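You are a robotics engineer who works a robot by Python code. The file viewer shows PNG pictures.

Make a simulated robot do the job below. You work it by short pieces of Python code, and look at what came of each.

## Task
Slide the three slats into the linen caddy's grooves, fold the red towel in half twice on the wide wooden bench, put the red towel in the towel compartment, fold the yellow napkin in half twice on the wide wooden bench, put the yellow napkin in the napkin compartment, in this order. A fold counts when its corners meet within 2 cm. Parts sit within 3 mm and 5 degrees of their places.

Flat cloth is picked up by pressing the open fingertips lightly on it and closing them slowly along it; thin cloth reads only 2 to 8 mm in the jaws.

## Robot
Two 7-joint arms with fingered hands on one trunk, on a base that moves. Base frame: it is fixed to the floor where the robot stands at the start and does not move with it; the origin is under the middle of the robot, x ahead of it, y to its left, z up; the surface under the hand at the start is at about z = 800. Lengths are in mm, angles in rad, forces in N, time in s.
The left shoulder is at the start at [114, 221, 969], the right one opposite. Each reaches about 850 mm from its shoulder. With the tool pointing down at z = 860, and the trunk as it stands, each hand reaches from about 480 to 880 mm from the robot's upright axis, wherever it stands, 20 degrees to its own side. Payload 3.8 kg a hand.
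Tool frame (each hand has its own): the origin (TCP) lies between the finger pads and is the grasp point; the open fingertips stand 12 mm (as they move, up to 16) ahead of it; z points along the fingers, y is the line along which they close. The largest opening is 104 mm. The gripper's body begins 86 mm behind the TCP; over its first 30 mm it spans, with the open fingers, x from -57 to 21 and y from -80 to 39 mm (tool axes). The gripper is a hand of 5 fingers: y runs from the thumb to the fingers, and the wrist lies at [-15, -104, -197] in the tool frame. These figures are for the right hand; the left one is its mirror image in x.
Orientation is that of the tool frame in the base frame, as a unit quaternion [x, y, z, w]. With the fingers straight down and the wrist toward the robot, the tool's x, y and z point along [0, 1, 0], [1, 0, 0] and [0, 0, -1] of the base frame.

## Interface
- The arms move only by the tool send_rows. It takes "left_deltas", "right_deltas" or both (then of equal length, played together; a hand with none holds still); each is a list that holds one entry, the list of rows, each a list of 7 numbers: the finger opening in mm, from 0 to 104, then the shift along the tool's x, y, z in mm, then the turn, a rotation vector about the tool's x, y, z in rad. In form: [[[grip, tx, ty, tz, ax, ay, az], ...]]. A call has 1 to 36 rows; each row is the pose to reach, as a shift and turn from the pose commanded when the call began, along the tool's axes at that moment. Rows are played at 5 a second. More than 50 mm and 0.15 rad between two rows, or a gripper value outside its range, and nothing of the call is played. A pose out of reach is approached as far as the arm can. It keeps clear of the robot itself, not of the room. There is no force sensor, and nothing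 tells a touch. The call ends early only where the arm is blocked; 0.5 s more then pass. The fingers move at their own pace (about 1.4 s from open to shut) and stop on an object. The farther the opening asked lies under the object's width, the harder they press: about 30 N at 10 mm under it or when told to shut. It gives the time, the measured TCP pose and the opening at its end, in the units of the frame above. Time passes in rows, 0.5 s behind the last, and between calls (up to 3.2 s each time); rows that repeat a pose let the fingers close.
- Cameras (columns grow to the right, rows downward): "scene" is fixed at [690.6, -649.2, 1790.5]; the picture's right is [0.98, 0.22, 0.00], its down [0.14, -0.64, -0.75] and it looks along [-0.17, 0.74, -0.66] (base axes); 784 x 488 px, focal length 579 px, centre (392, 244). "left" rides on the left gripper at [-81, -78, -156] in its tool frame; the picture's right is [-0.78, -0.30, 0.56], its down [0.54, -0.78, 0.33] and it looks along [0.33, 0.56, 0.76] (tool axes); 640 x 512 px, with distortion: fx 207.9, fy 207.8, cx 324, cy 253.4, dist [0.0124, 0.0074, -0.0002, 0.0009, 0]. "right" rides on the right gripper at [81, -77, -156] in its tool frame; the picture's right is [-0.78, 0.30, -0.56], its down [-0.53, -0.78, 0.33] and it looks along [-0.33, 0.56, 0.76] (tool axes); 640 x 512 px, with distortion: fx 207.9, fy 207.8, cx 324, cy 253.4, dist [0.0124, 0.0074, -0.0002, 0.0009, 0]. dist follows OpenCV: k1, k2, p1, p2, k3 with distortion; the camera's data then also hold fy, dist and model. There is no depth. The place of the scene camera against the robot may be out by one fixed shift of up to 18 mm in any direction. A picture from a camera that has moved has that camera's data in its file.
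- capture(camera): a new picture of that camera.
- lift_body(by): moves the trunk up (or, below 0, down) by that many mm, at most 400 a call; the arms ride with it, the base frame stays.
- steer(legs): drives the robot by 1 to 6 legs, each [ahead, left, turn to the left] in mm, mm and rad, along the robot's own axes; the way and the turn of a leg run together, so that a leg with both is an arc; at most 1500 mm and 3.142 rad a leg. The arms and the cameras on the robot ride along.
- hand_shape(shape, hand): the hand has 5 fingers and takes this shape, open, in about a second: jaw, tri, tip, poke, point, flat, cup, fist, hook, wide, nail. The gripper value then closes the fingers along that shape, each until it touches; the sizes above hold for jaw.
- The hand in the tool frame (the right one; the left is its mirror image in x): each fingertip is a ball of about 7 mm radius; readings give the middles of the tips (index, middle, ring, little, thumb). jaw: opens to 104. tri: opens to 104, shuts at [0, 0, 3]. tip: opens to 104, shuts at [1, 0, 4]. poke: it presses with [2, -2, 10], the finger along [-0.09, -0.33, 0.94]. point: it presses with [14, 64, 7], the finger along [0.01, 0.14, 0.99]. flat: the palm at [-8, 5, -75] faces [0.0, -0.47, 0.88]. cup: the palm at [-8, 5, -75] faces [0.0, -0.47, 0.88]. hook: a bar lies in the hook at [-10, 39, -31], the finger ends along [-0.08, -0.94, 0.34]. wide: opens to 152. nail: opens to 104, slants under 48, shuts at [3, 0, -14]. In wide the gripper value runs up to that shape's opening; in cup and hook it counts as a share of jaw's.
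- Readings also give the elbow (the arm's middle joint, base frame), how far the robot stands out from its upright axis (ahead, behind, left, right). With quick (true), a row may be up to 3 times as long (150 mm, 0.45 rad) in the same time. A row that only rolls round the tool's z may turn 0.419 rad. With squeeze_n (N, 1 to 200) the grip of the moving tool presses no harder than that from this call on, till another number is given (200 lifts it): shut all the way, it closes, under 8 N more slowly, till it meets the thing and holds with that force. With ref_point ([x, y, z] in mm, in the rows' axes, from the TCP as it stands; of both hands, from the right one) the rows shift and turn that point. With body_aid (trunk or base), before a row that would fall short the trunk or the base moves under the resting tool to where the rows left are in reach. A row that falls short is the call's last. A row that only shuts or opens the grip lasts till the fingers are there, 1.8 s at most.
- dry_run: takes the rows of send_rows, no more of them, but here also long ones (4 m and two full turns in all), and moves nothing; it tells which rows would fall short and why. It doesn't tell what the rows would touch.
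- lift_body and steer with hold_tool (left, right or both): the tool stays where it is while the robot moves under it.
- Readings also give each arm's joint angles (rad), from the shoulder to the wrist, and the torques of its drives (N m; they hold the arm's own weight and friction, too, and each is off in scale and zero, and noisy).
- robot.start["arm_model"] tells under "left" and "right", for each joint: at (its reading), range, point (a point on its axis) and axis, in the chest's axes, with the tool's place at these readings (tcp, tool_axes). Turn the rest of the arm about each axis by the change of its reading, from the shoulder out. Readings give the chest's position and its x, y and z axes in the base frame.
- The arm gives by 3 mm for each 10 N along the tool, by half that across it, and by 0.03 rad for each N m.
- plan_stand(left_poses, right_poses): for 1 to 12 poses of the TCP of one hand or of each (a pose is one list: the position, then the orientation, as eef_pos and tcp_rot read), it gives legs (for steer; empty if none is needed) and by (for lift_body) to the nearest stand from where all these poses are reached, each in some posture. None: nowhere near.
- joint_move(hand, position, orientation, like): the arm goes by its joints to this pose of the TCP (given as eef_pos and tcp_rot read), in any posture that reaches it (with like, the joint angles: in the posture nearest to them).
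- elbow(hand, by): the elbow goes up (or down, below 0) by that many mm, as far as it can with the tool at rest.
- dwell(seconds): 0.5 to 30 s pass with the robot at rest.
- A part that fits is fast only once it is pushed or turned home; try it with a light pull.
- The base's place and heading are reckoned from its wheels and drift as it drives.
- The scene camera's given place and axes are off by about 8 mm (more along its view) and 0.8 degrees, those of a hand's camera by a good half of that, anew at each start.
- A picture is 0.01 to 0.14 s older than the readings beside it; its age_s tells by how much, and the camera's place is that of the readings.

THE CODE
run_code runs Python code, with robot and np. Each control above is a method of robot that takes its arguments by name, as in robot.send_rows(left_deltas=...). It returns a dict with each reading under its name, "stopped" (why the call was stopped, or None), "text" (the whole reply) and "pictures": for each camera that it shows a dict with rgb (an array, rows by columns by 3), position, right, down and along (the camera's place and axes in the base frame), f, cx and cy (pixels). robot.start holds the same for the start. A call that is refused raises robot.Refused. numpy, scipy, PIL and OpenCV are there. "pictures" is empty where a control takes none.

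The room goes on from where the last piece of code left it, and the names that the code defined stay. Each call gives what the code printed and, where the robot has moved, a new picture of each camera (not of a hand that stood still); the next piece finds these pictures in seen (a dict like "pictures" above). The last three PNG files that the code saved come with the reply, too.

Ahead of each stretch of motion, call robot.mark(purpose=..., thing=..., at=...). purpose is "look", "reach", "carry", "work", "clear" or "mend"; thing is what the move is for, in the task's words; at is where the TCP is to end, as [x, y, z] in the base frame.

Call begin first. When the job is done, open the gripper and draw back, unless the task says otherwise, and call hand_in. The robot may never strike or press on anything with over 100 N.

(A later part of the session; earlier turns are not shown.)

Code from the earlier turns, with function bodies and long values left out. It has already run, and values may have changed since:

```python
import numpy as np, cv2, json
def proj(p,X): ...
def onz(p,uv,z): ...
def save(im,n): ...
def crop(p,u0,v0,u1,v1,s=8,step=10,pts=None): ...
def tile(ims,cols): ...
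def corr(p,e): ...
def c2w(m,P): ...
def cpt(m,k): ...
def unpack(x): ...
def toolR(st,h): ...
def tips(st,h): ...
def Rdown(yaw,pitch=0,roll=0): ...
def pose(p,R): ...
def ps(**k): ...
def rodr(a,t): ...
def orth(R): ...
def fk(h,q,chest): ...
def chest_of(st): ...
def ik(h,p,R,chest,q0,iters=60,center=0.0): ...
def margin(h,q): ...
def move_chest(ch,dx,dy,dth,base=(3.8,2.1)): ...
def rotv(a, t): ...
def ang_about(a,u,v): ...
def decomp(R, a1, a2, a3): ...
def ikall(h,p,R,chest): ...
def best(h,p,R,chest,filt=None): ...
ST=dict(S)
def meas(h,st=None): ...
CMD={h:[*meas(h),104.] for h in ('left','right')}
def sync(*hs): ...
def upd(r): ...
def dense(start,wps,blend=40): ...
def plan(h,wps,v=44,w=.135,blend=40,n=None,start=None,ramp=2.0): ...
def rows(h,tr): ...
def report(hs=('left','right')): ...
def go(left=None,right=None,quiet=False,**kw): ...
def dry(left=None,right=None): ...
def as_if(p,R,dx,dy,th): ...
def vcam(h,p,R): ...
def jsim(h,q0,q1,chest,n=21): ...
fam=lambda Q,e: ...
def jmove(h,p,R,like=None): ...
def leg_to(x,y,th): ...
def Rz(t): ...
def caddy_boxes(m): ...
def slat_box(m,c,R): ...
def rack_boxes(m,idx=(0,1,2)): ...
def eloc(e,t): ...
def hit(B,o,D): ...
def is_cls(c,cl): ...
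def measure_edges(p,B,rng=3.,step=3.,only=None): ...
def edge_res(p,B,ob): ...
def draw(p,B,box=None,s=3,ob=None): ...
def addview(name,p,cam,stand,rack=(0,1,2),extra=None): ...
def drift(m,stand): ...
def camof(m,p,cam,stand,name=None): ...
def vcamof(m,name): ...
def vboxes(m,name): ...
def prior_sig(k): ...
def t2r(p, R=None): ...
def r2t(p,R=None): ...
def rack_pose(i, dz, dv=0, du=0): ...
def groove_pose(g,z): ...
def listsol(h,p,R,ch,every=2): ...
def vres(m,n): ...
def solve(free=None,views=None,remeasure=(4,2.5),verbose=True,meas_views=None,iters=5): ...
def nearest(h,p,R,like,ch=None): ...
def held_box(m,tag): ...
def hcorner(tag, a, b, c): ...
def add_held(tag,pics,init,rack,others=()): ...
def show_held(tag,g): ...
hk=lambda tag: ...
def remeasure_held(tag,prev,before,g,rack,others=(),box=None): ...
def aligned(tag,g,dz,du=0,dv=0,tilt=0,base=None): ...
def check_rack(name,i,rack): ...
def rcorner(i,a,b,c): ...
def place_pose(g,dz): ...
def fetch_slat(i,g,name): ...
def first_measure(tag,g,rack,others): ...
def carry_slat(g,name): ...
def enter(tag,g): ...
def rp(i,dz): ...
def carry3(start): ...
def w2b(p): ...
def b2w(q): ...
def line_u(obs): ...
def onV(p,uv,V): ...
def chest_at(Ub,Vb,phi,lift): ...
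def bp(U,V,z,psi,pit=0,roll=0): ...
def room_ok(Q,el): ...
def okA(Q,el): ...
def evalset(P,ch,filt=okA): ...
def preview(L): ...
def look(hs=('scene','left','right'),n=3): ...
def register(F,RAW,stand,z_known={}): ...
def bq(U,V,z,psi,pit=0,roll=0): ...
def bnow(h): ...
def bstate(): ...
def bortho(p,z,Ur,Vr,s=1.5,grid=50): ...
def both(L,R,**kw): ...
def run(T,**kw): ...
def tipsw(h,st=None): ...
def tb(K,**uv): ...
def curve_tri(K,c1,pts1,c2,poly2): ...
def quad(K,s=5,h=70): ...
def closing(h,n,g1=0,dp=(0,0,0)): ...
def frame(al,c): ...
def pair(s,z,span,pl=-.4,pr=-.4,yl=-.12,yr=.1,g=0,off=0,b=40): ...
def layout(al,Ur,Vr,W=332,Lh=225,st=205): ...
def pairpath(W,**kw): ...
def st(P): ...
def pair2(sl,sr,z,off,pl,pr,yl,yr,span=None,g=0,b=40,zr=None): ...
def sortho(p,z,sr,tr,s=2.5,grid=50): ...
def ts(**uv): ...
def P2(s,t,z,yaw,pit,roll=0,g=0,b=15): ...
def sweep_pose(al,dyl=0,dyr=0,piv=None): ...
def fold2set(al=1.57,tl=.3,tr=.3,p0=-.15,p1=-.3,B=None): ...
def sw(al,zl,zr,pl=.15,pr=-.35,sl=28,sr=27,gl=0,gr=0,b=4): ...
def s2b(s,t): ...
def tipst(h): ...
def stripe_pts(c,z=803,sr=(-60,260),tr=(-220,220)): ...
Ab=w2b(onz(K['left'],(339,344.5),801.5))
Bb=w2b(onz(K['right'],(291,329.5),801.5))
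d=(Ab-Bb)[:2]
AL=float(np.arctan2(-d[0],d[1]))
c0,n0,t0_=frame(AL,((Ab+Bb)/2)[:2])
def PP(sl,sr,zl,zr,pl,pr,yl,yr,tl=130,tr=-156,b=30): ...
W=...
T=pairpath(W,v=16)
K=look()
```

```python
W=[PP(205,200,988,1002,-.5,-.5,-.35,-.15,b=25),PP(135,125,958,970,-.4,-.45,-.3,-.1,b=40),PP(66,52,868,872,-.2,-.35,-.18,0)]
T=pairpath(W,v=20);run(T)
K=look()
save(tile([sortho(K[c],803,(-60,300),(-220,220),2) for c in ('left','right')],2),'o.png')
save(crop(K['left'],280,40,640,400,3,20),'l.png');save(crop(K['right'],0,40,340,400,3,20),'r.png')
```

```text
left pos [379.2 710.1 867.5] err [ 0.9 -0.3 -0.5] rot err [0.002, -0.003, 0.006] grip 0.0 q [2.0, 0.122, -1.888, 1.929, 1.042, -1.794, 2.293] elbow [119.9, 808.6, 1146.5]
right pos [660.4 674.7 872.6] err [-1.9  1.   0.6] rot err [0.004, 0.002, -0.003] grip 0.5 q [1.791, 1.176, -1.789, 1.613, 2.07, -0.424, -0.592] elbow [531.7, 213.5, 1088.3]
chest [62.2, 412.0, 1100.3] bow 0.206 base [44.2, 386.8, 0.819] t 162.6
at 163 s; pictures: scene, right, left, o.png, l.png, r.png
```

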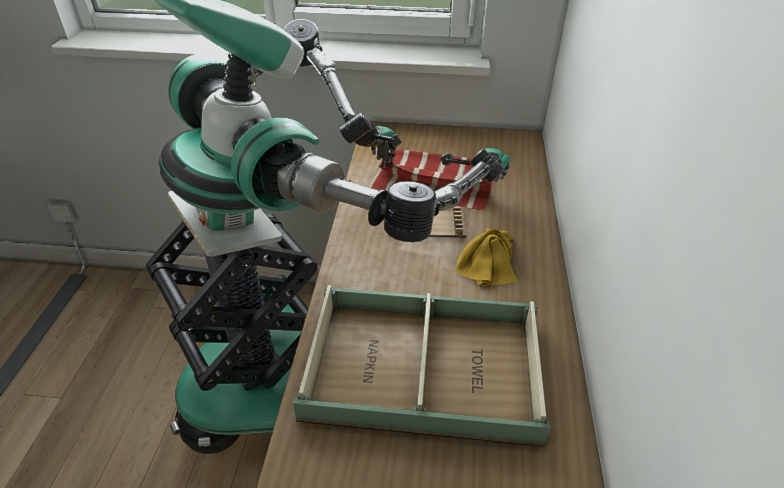

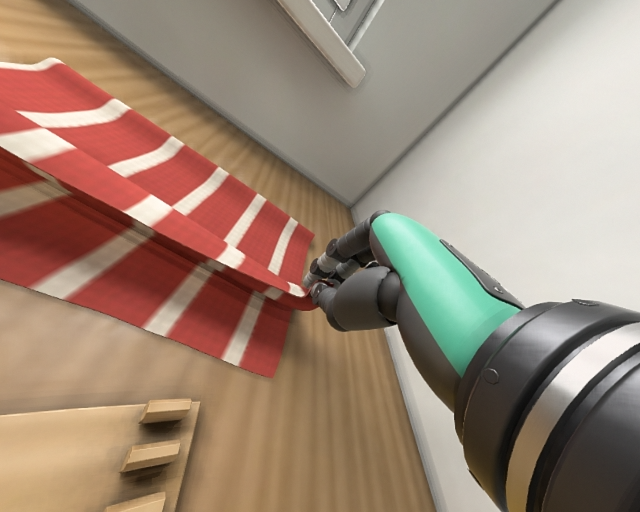

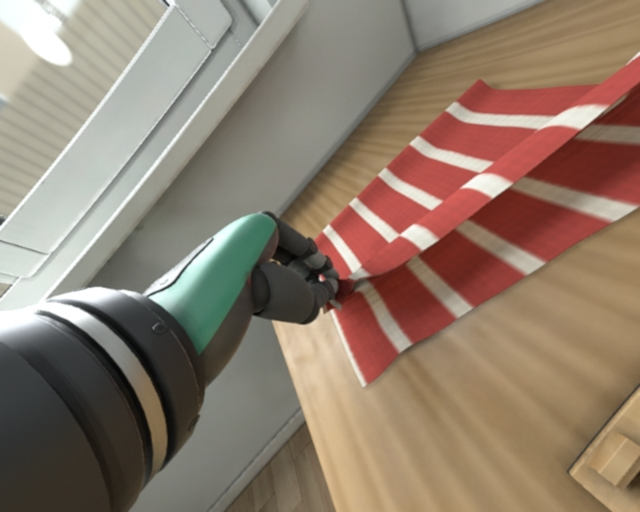

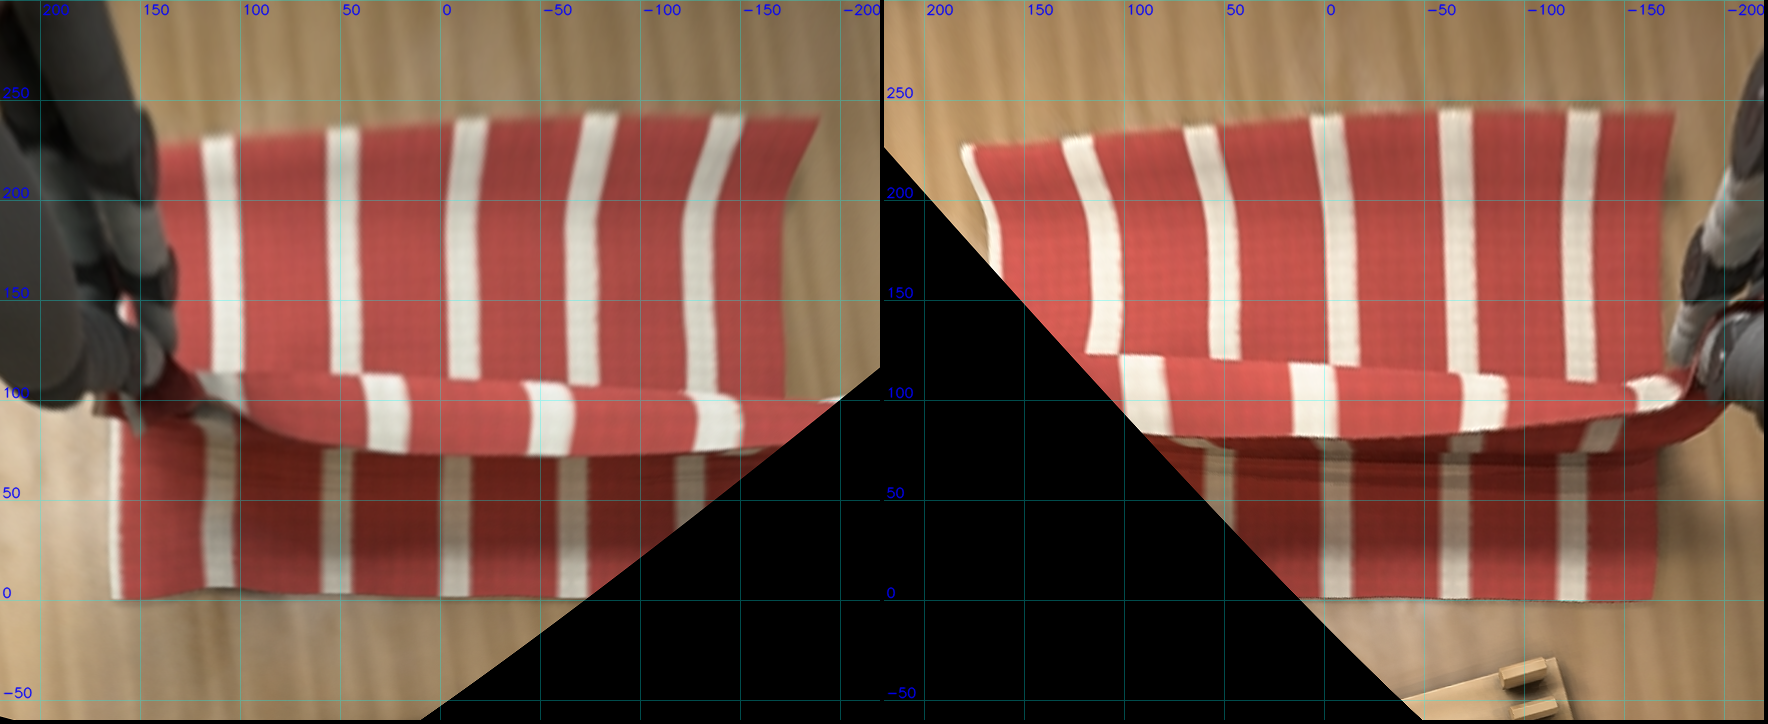

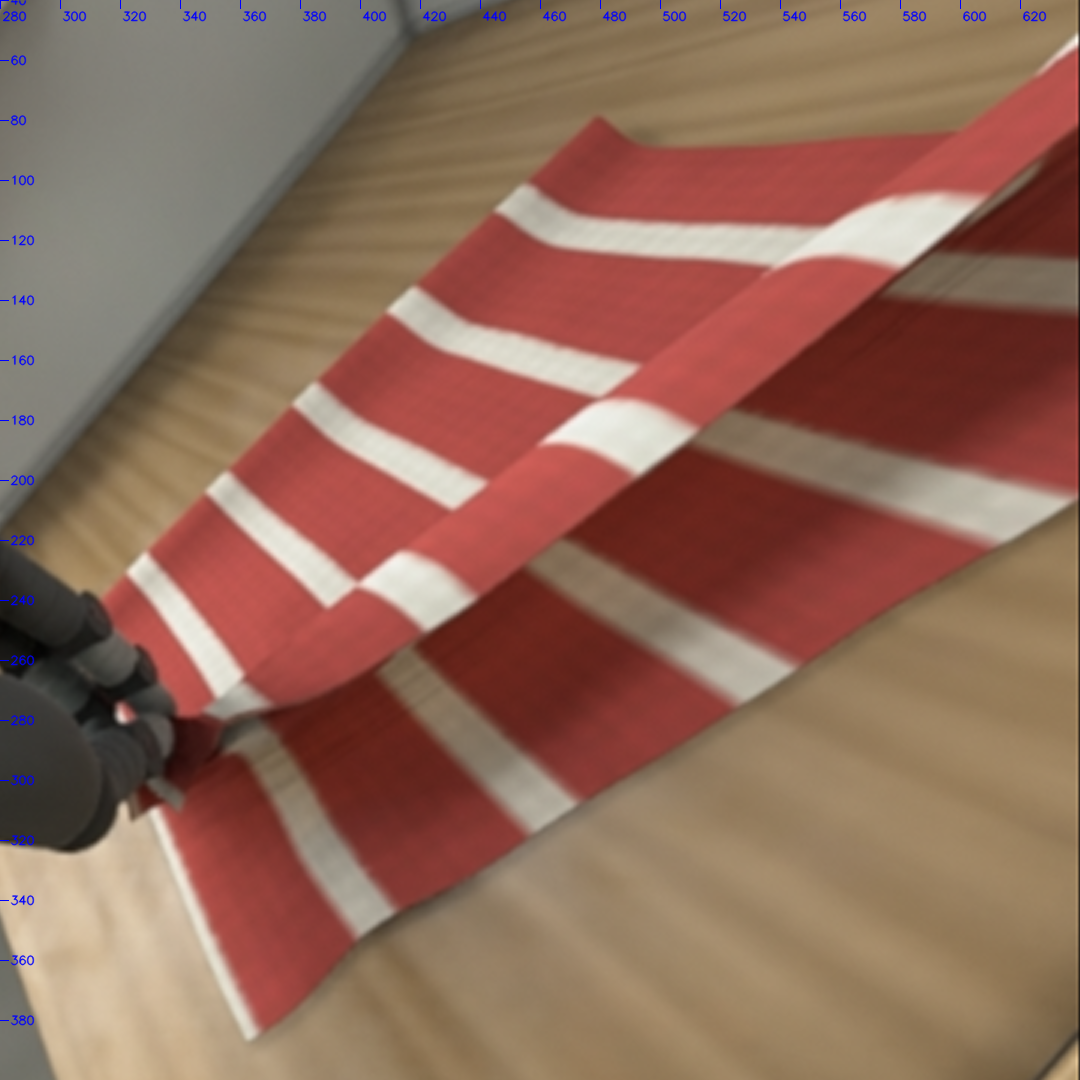

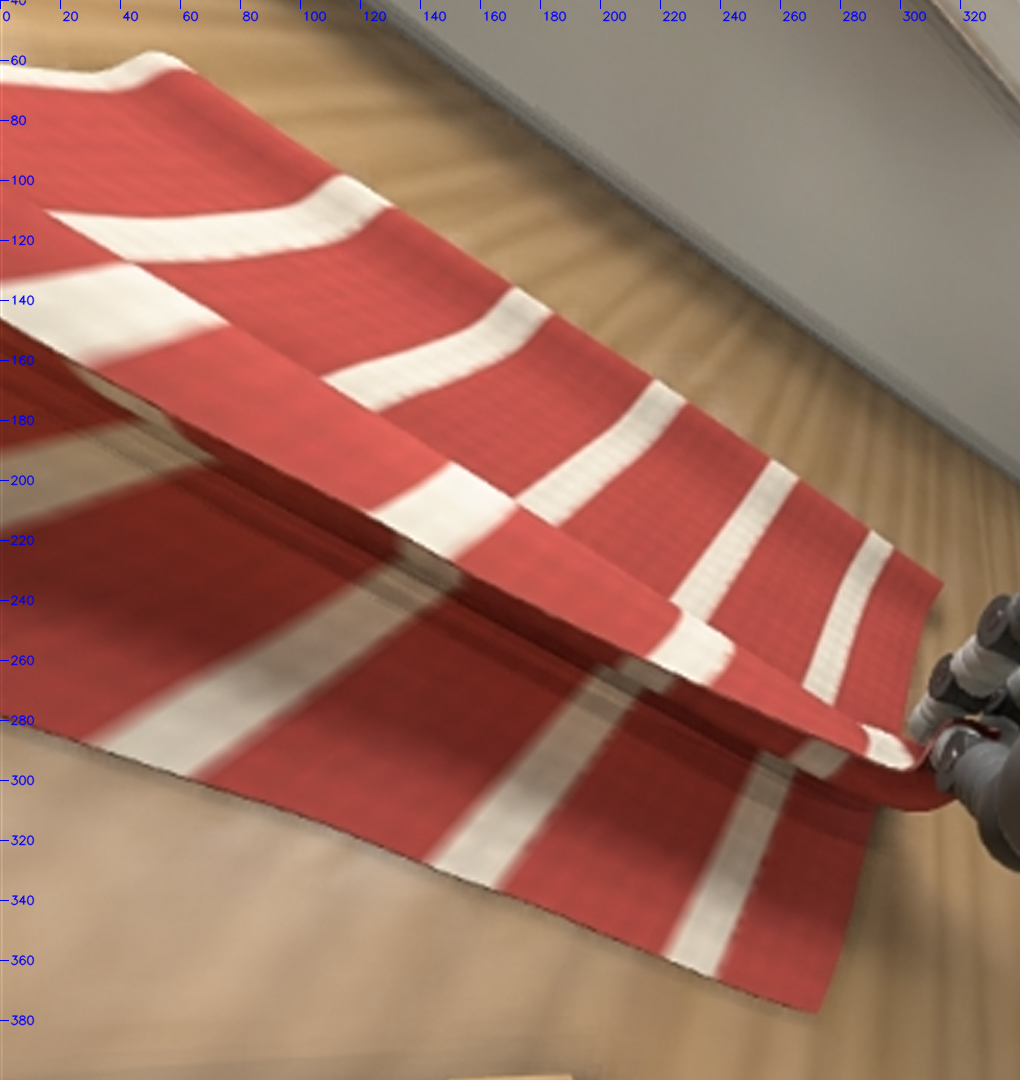

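```python
for a,b in [((325.5,227),(122,103.5)),((352.5,200.5),(178,139.5)),((381.5,171),(223,170)),((413.5,139),(262,196)),((450.5,106),(294,219)),((479.5,78.5),(314.5,234))]: print('crest',ts(left=a,right=b))
print('hem2R',ts(left=(439,239),right=(27,161)),'hem3',ts(left=(502,190),right=(135,218)),'hem4',ts(left=(595,117.5),right=(225,263)))
print('ridge2',ts(left=(407,228),right=(60,137)),'ridge3',ts(left=(469,181),right=(161,200)))
Xs=curve_tri(K,'right',[(120,170),(140,163),(160,155),(170,147)],'left',[(394,238),(380,226),(365,213),(353,201)]);print(Xs)
for h in ('left','right'):print(h,st(w2b(r2t(meas(h)[0]))),st(w2b(tipsw(h))).tolist())
```

```text
crest ([206.1, 107.6, 818.7], np.float64(0.8))
crest ([208.9, 50.1, 820.0], np.float64(0.1))
crest ([211.0, -7.9, 821.3], np.float64(0.3))
crest ([214.3, -67.0, 821.8], np.float64(0.3))
crest ([212.3, -124.1, 821.9], np.float64(0.3))
crest ([211.2, -164.8, 822.5], np.float64(0.1))
hem2R ([36.9, 30.8, 858.6], np.float64(0.5)) hem3 ([35.7, -19.7, 860.1], np.float64(0.6)) hem4 ([35.6, -77.7, 862.7], np.float64(0.1))
ridge2 ([63.1, 39.7, 860.9], np.float64(0.8)) ridge3 ([61.3, -18.0, 859.4], np.float64(0.3))
(120, 170) [389.  233.7] (array([209.1, 708.8, 806.4]), [[-0.1, 0.0], [-0.0, -0.0]])
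(140, 163) [378.1 224.3] (array([212.9, 734.6, 805.6]), [[0.1, -0.1], [0.1, 0.1]])
(160, 155) [366.5 214.3] (array([217.4, 765.8, 805.9]), [[0.0, -0.0], [0.0, 0.0]])
(170, 147) [359.2 207.2] (array([219.7, 781.7, 812.5]), [[-0.0, 0.0], [-0.0, -0.0]])
None
left [ 65.7 129.1 867.5] [[76.3, 120.0, 864.9], [70.7, 139.8, 864.8], [72.0, 156.2, 866.1], [71.8, 171.3, 879.7], [65.7, 126.7, 868.8]]
right [  52.9 -154.1  872.6] [[61.3, -146.6, 871.6], [60.3, -166.8, 872.2], [53.7, -181.6, 871.5], [51.1, -195.9, 885.1], [53.2, -154.3, 873.9]]
at 163 s; pictures: none, as the robot has not moved
```

```python
W=[PP(37,22,825,825,0.0,-.35,-.15,0,tl=141,tr=-144)]
T=pairpath(W,v=12,w=.08);run(T)
K=look()
save(tile([sortho(K[c],803,(-60,260),(-220,220),2) for c in ('left','right')],2),'o.png')
save(crop(K['left'],280,0,640,360,3,20),'l.png');save(crop(K['right'],0,0,340,360,3,20),'r.png')
```

```text
left pos [365.7 681.3 824.1] err [ 0.7 -1.1 -0.9] rot err [0.005, -0.009, -0.001] grip 0.0 q [1.887, 0.159, -1.857, 1.925, 1.089, -1.717, 2.313] elbow [116.4, 816.9, 1117.1]
right pos [647.9 645.1 825.3] err [-0.   0.4  0.3] rot err [0.004, 0.001, -0.007] grip 0.5 q [1.663, 1.257, -1.77, 1.691, 2.098, -0.337, -0.696] elbow [526.8, 189.5, 1074.6]
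chest [62.6, 411.9, 1100.3] bow 0.206 base [44.3, 386.9, 0.819] t 164.6
at 165 s; pictures: scene, right, left, o.png, l.png, r.png
```

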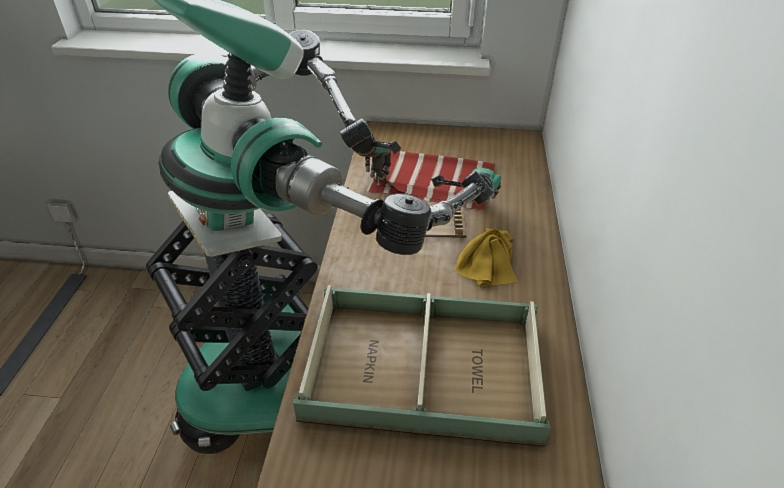

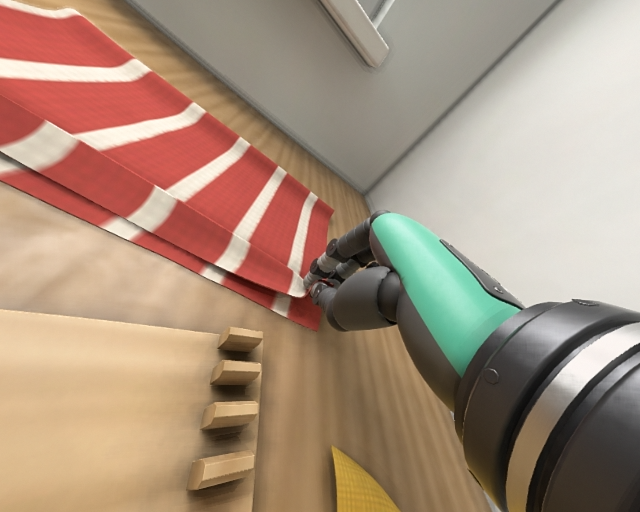

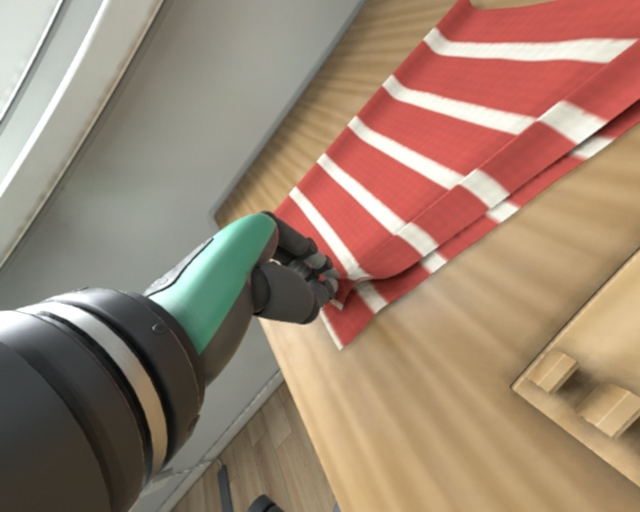

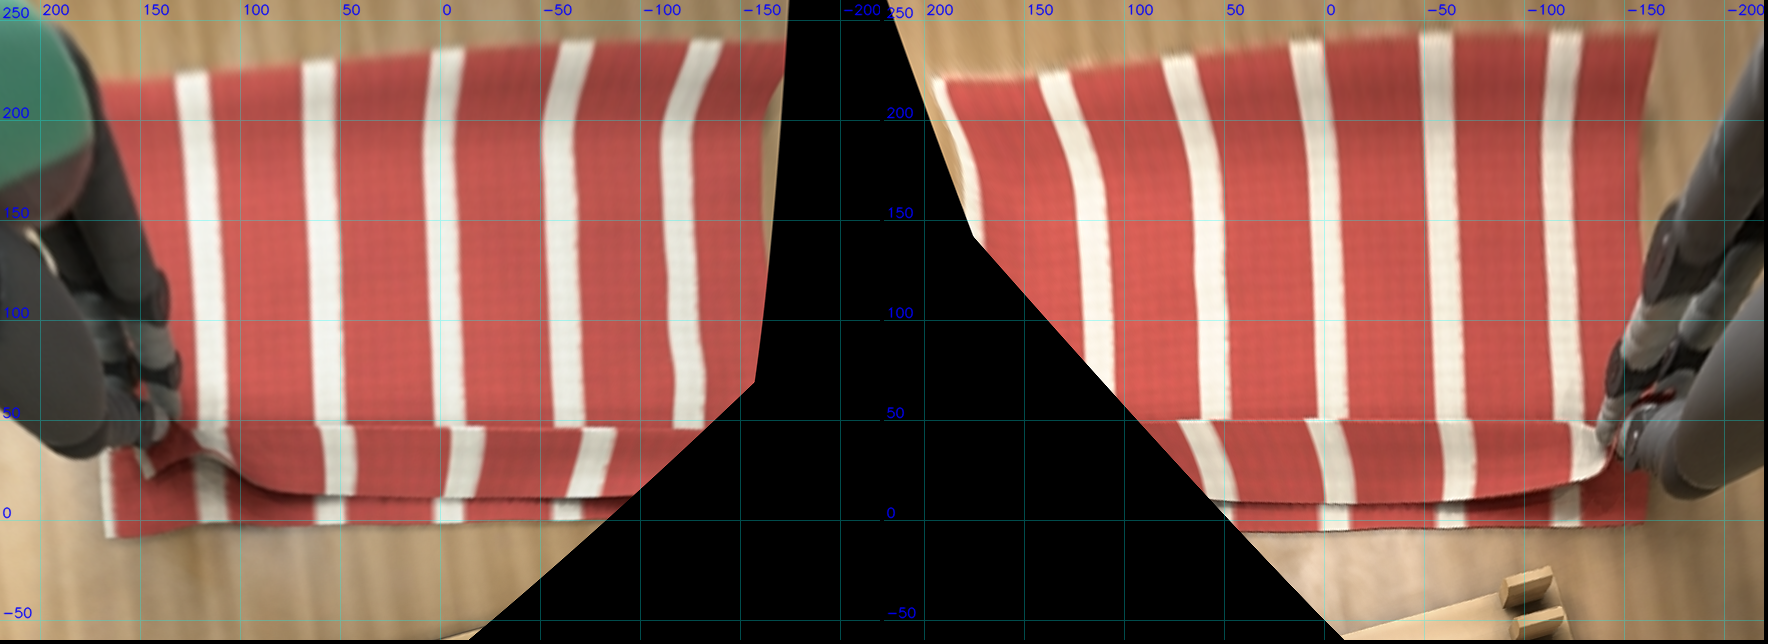

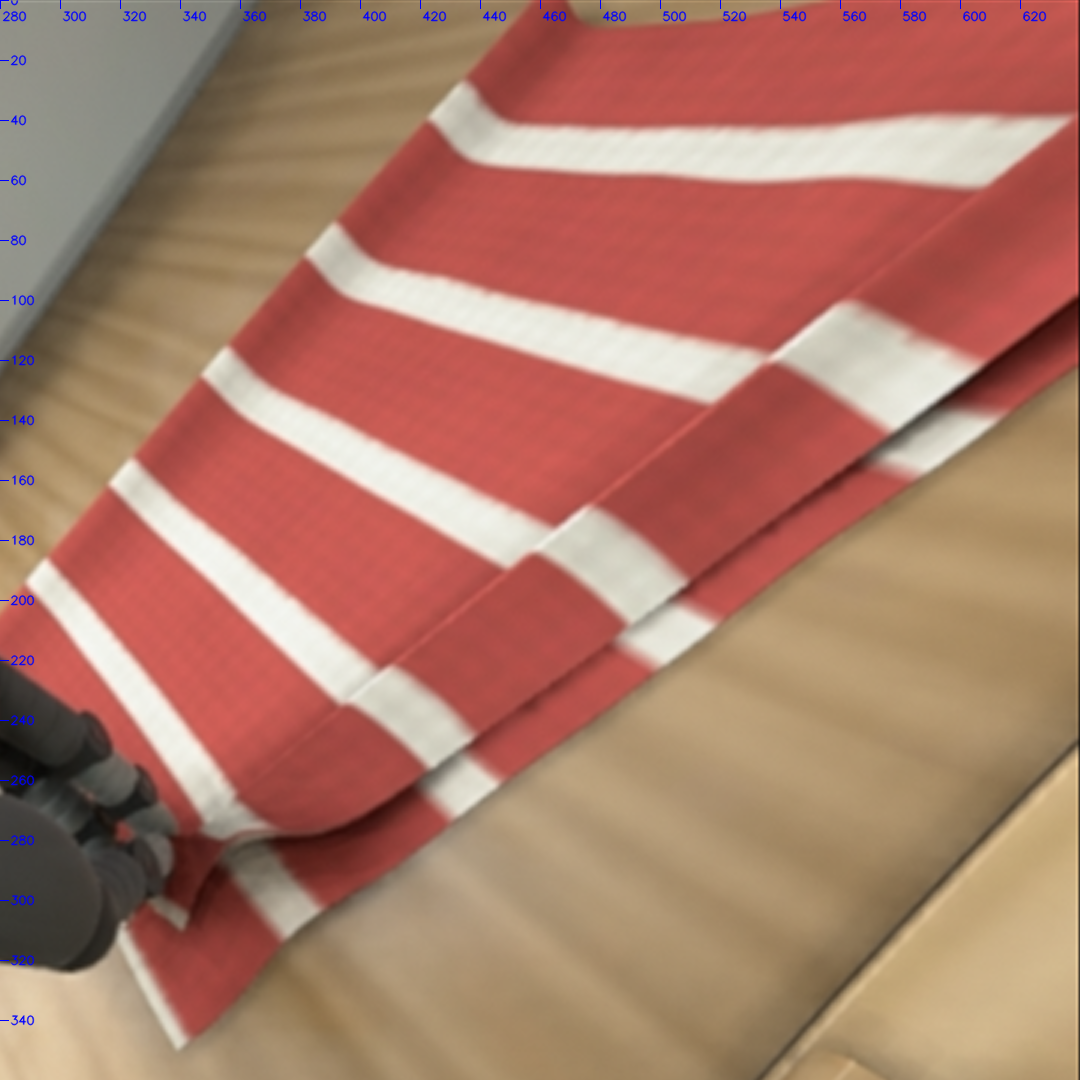

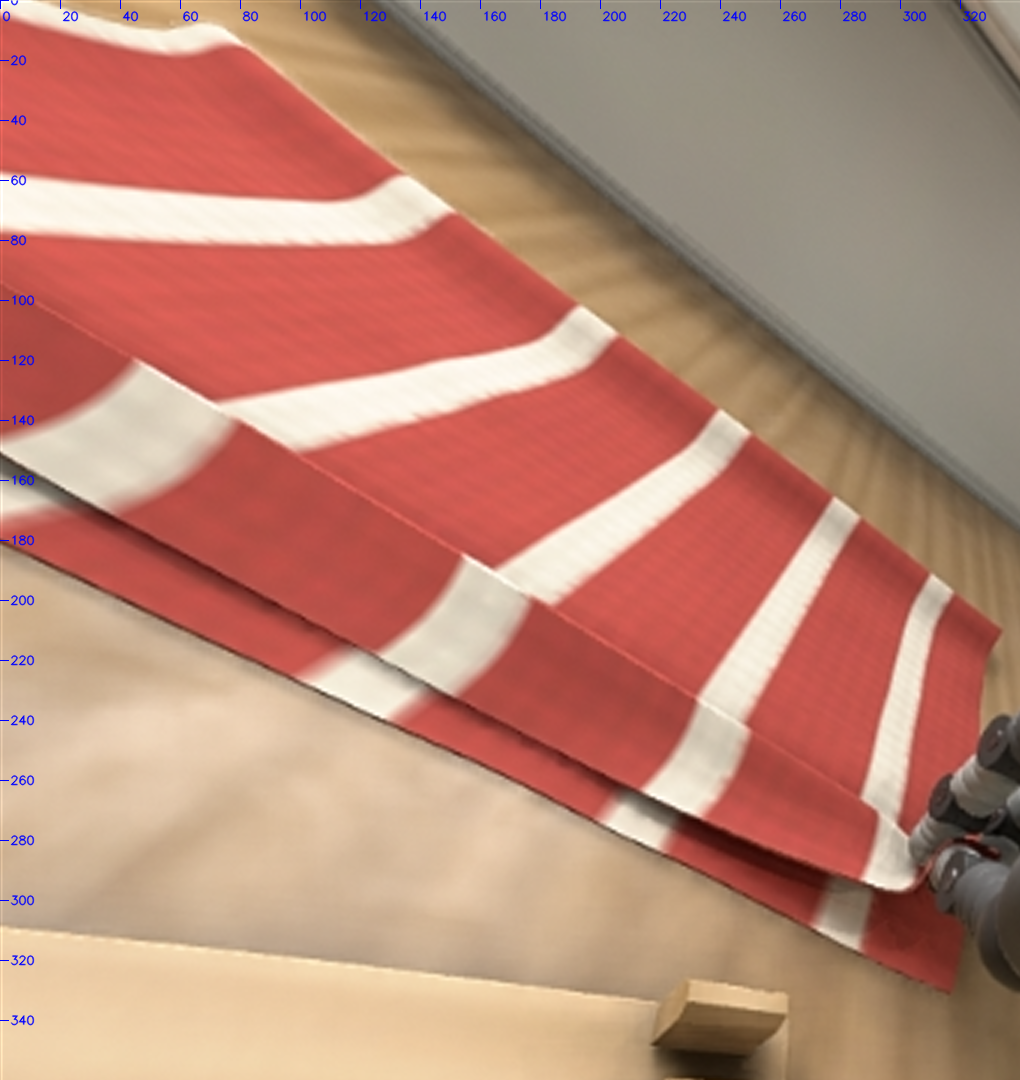

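```python
for a,b in [((292.5,190),(143,64.5)),((320.5,157),(199.5,106.5)),((351.5,120),(245,140.5)),((386.5,80),(282,169)),((428.5,33),(314,194.5))]: print('crest',ts(left=a,right=b))
print('hem2R',ts(left=(438.5,246),right=(32,167)),'hem3',ts(left=(500,201.5),right=(136,224)),'hem4',ts(left=(593,132.5),right=(223,268.5)))
print('ridge2',ts(left=(403,227),right=(63,129)),'ridge3',ts(left=(467,176),right=(166,191)),'ridge4',ts(left=(549,110),right=(241,237)))
print('free3',ts(left=(510,214.5),right=(113,233)),'free4',ts(left=(601,148),right=(210,278)))
```

```text
crest ([201.2, 121.0, 813.8], np.float64(1.9))
crest ([205.8, 62.0, 815.0], np.float64(1.3))
crest ([211.0, 2.4, 815.6], np.float64(1.5))
crest ([214.8, -56.8, 815.4], np.float64(1.6))
crest ([216.5, -117.4, 814.9], np.float64(2.1))
hem2R ([10.5, 44.0, 804.7], np.float64(2.9)) hem3 ([9.2, -7.6, 804.3], np.float64(2.5)) hem4 ([8.6, -67.2, 807.1], np.float64(2.6))
ridge2 ([38.3, 53.8, 816.1], np.float64(3.3)) ridge3 ([36.1, -5.6, 818.2], np.float64(1.8)) ridge4 ([35.0, -64.7, 819.3], np.float64(2.2))
free3 ([-2.4, -4.3, 802.1], np.float64(3.7)) free4 ([-0.6, -63.5, 802.3], np.float64(2.2))
at 165 s; pictures: none, as the robot has not moved
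```

```python
robot.mark(purpose='clear',thing='red towel',at=[float(x) for x in P2(40,143,890,-.4,0)[0]])
L=plan('left',[P2(33,141,826,-.15,0,g=16),P2(29,141,828,-.15,0,g=34)],n=4,ramp=0.01)
R_=plan('right',[P2(17,-144,827,0,-.35,g=16),P2(12,-144,830,0,-.35,g=36)],n=4,ramp=0.01)
L+=plan('left',[P2(29,141,850,-.2,0,g=40),P2(45,141,895,-.45,0,g=44)],n=6,start=L[-1]);R_+=plan('right',[P2(6,-144,845,0,-.35,g=44),P2(10,-144,895,-.25,-.3,g=44)],n=6,start=R_[-1])
run(dict(left=L,right=R_))
K=look()
save(crop(K['scene'],340,80,540,240,6,20),'s.png')
save(tile([sortho(K[c],803,(-60,260),(-220,220),2) for c in ('left','right')],2),'o.png')
```

```text
left pos [365.3 689.  896.2] err [-0.4 -1.4  1.2] rot err [0.005, -0.005, 0.006] grip 42.5 q [2.026, 0.312, -1.77, 2.061, 1.124, -1.613, 1.995] elbow [72.5, 837.2, 1157.4]
right pos [646.9 633.7 896.1] err [-0.1  0.9  1.1] rot err [0.003, -0.001, -0.005] grip 43.1 q [1.958, 1.342, -1.887, 1.908, 1.321, -0.494, 0.297] elbow [518.9, 166.5, 1100.9]
chest [62.6, 412.0, 1100.4] bow 0.206 base [44.3, 386.9, 0.819] t 167.3
at 167 s; pictures: scene, right, left, s.png, o.png
```

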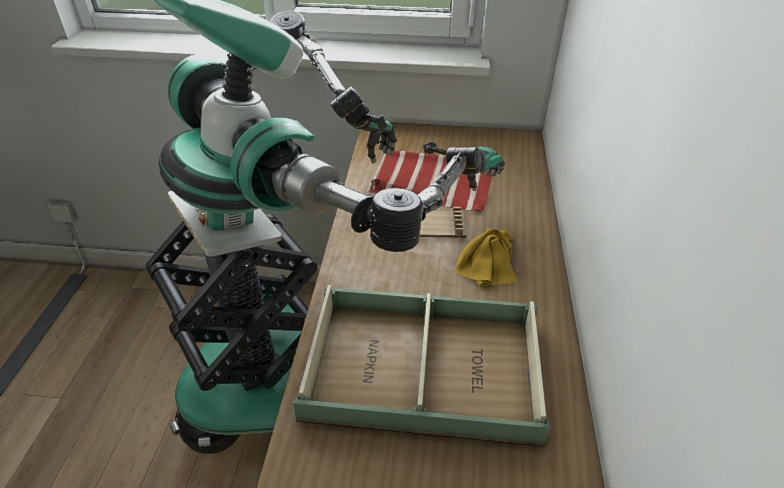

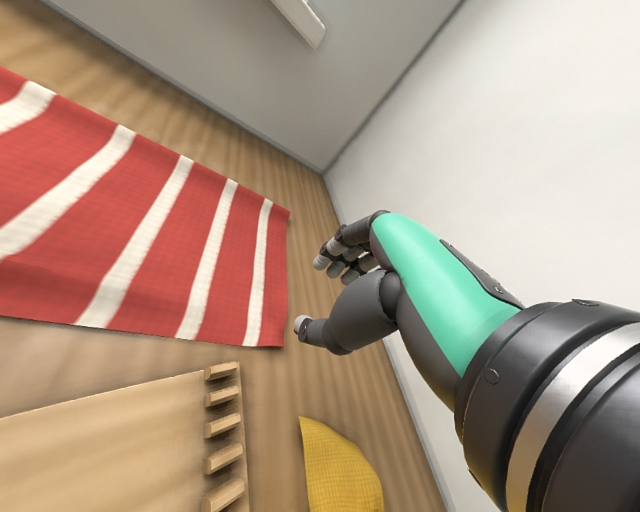

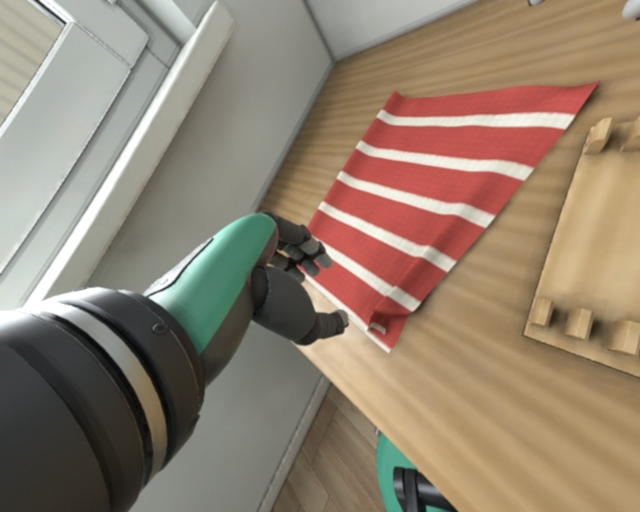

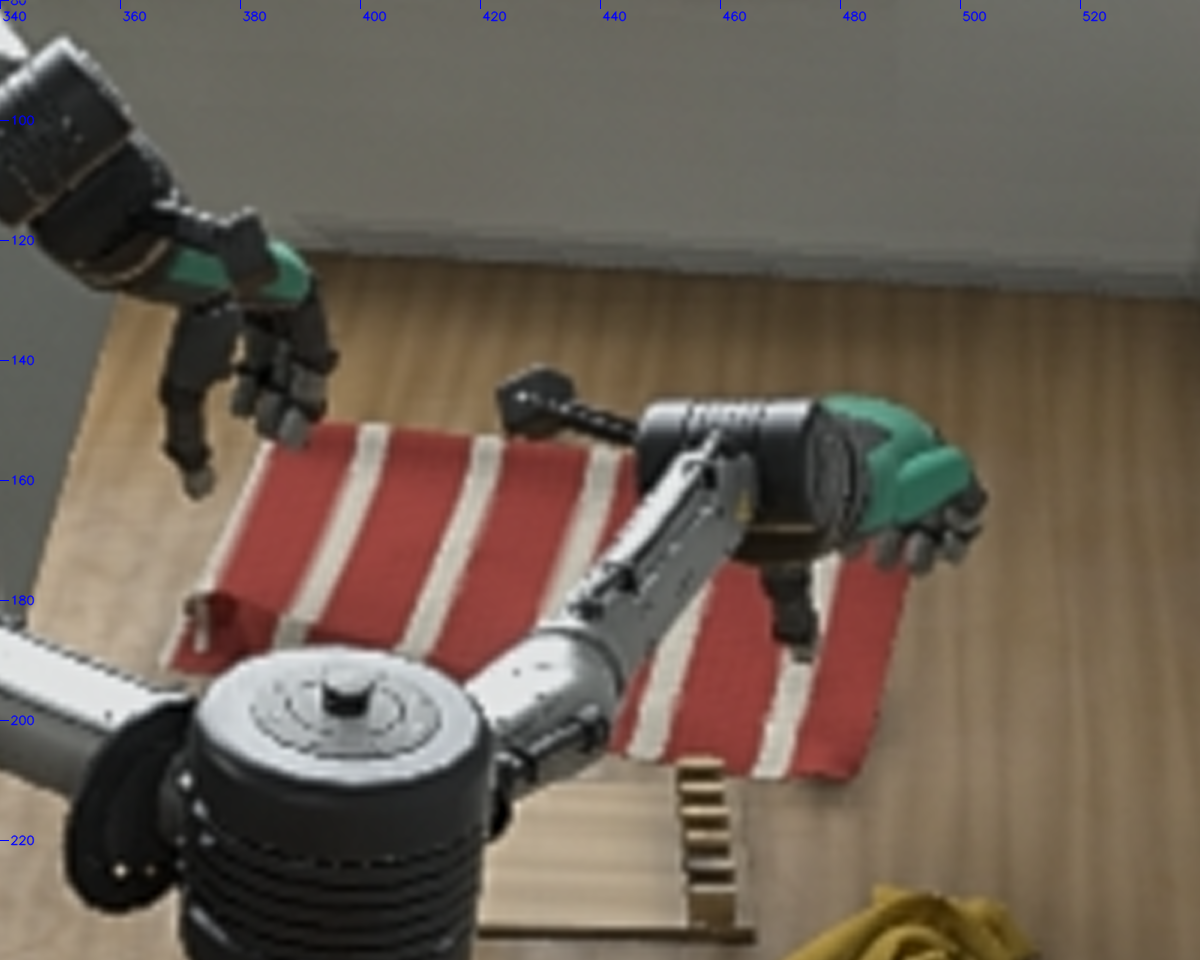

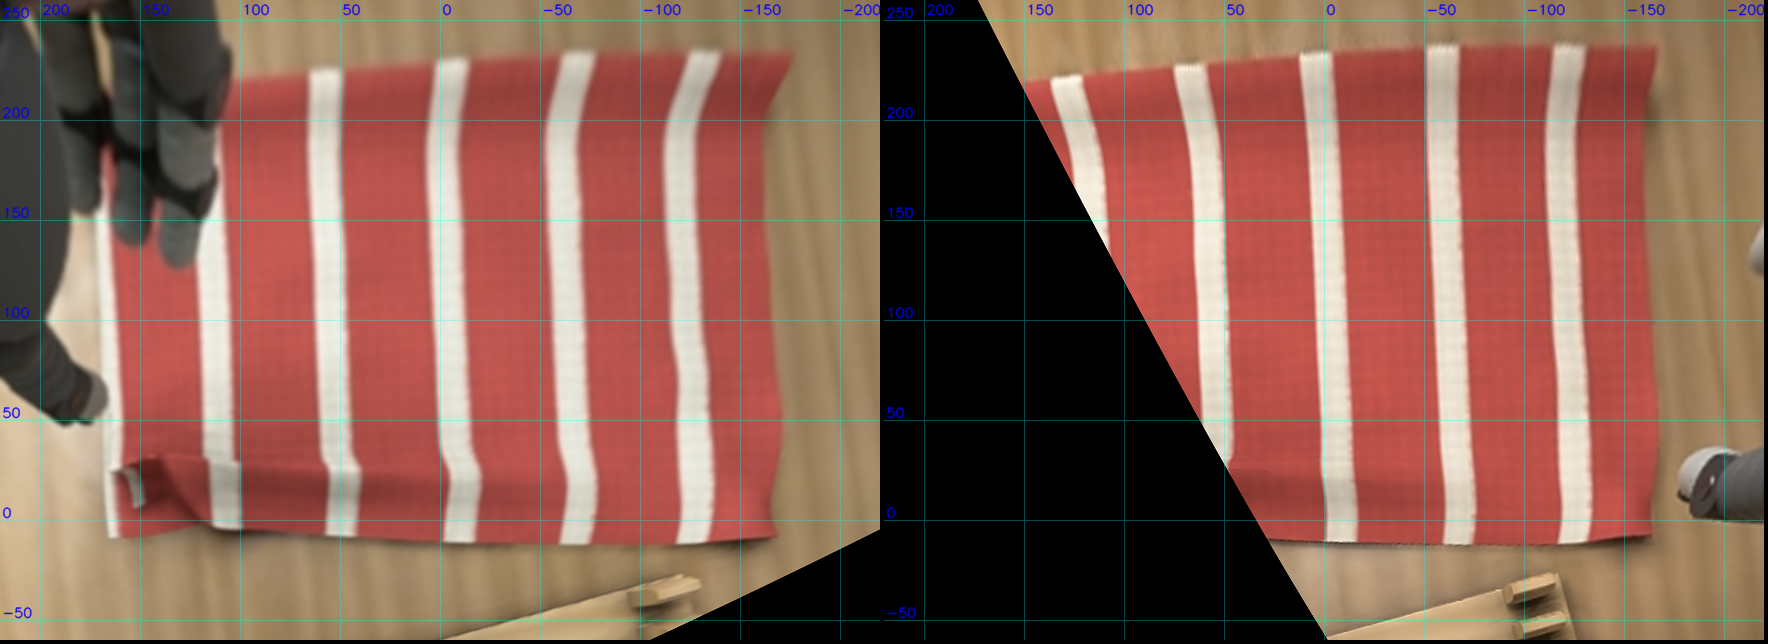

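```python
K=look(n=6)
save(tile([crop(K['left'],350,285,430,365,11,10),crop(K['scene'],360,168,400,208,22,5)],2),'l.png')
```

```text
at 167 s; pictures: l.png
```

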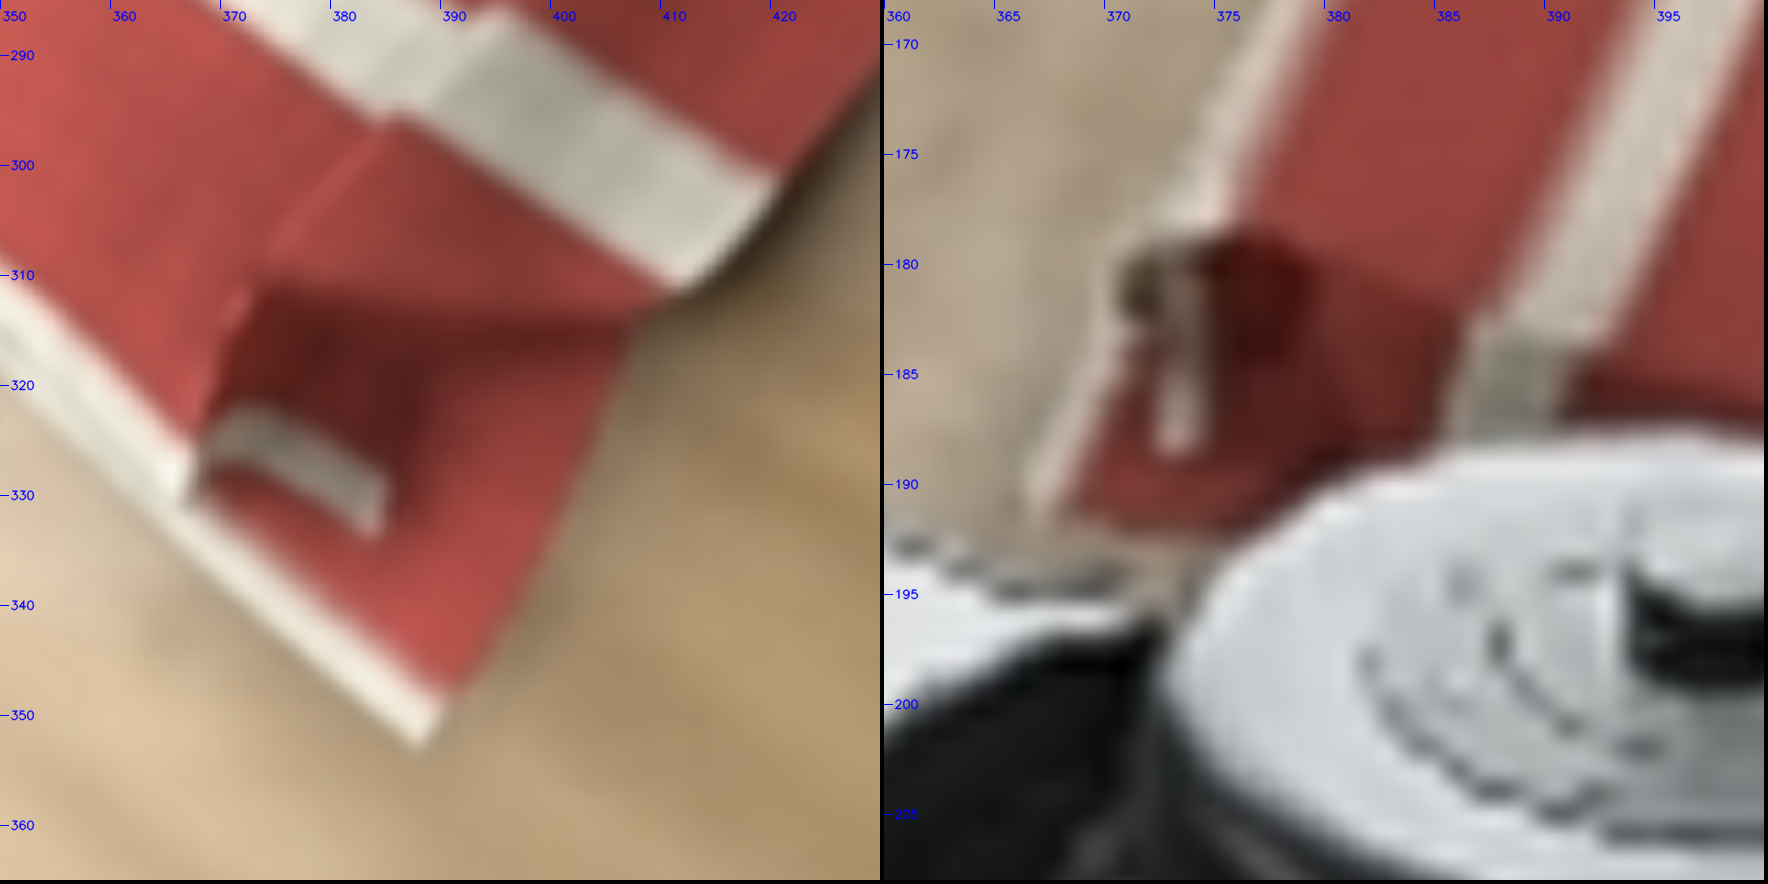

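```python
print('corner',ts(left=(384,334),scene=(372.8,189)),'top',ts(left=(371,324),scene=(373,179.5)),'kink',ts(left=(374,311),scene=(377,178.8)),'bot',ts(left=(388,353),scene=(366.5,192)))
print(st(w2b(onz(K['left'],(384,334),803))),st(w2b(onz(K['left'],(388,353),801))))
for z in (815,820,825): print(z,st(w2b(onz(K['left'],(371,324),z))),st(w2b(onz(K['left'],(374,311),z))),st(w2b(onz(K['left'],(367,330),z))))
print(ST['left_fingertips'])
for h in ('left','right'):print(h,st(w2b(r2t(meas(h)[0]))),st(w2b(tipsw(h))).tolist())
```

```text
corner ([6.8, 154.4, 800.7], np.float64(0.5)) top ([15.2, 153.1, 828.0], np.float64(2.8)) kink ([19.3, 141.0, 830.3], np.float64(4.0)) bot ([-7.5, 168.4, 797.0], np.float64(0.8))
[  6.2 153.3 803. ] [ -8.2 166.5 801. ]
815 [ 20.4 152.5 815. ] [ 26.4 138.9 815. ] [ 20.1 160.8 815. ]
820 [ 18.6 151.5 820. ] [ 24.5 138.1 820. ] [ 18.3 159.6 820. ]
825 [ 16.9 150.5 825. ] [ 22.6 137.4 825. ] [ 16.5 158.4 825. ]
[[-6.4, 29.0, 4.4], [11.6, 29.2, 3.8], [28.2, 29.3, 1.4], [43.5, 32.1, -12.2], [0.1, -29.4, 3.4]]
left [ 43.6 141.2 896.2] [[67.0, 123.0, 892.0], [75.0, 139.2, 892.6], [82.2, 154.1, 894.9], [91.2, 166.8, 908.5], [17.1, 153.9, 892.6]]
right [  10.9 -143.9  896.1] [[39.8, -145.3, 901.0], [36.2, -161.6, 900.7], [30.9, -177.5, 904.4], [26.3, -192.5, 916.3], [-15.8, -137.1, 883.8]]
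at 167 s; pictures: none, as the robot has not moved
```

```python
def thumb_at(h,s,t,z,yaw,pit,g=44,b=8,tip=None):
    p,R=bq(*s2b(s,t),z,AL+yaw,pit);tip=np.array(ST[h+'_fingertips'][4] if tip is None else tip);return (p-R@tip,R,g,b)
robot.mark(purpose='mend',thing='red towel',at=[float(x) for x in thumb_at('left',12,153,811,-.45,-.15)[0]])
L=plan('left',[thumb_at('left',11,153,840,-.45,-.15)],n=4,ramp=1)
L+=plan('left',[thumb_at('left',12,153,810.5,-.45,-.15)],n=5,ramp=1,start=L[-1])
L+=plan('left',[thumb_at('left',12,153,835,-.45,-.15),thumb_at('left',30,150,890,-.6,-.1)],n=6,ramp=1.5,start=L[-1])
run(dict(left=L))
K=look()
u=proj(K['left'],b2w([*s2b(5,155),805])).astype(int)
save(tile([crop(K['left'],u[0]-45,u[1]-45,u[0]+45,u[1]+45,10,10),crop(K['scene'],360,168,400,208,22,5)],2),'l.png')
save(tile([sortho(K[c],803,(-60,260),(-220,220),2) for c in ('left','right')],2),'o.png')
```

```text
left pos [373.4 696.2 898.1] err [-0.3 -2.4  1.8] rot err [0.004, -0.005, 0.006] grip 42.5 q [2.059, 0.342, -1.819, 2.122, 0.997, -1.534, 1.925] elbow [67.1, 840.9, 1163.9]
chest [62.7, 412.2, 1100.0] bow 0.207 base [44.3, 386.9, 0.819] t 170.9
at 171 s; pictures: scene, left, l.png, o.png
```

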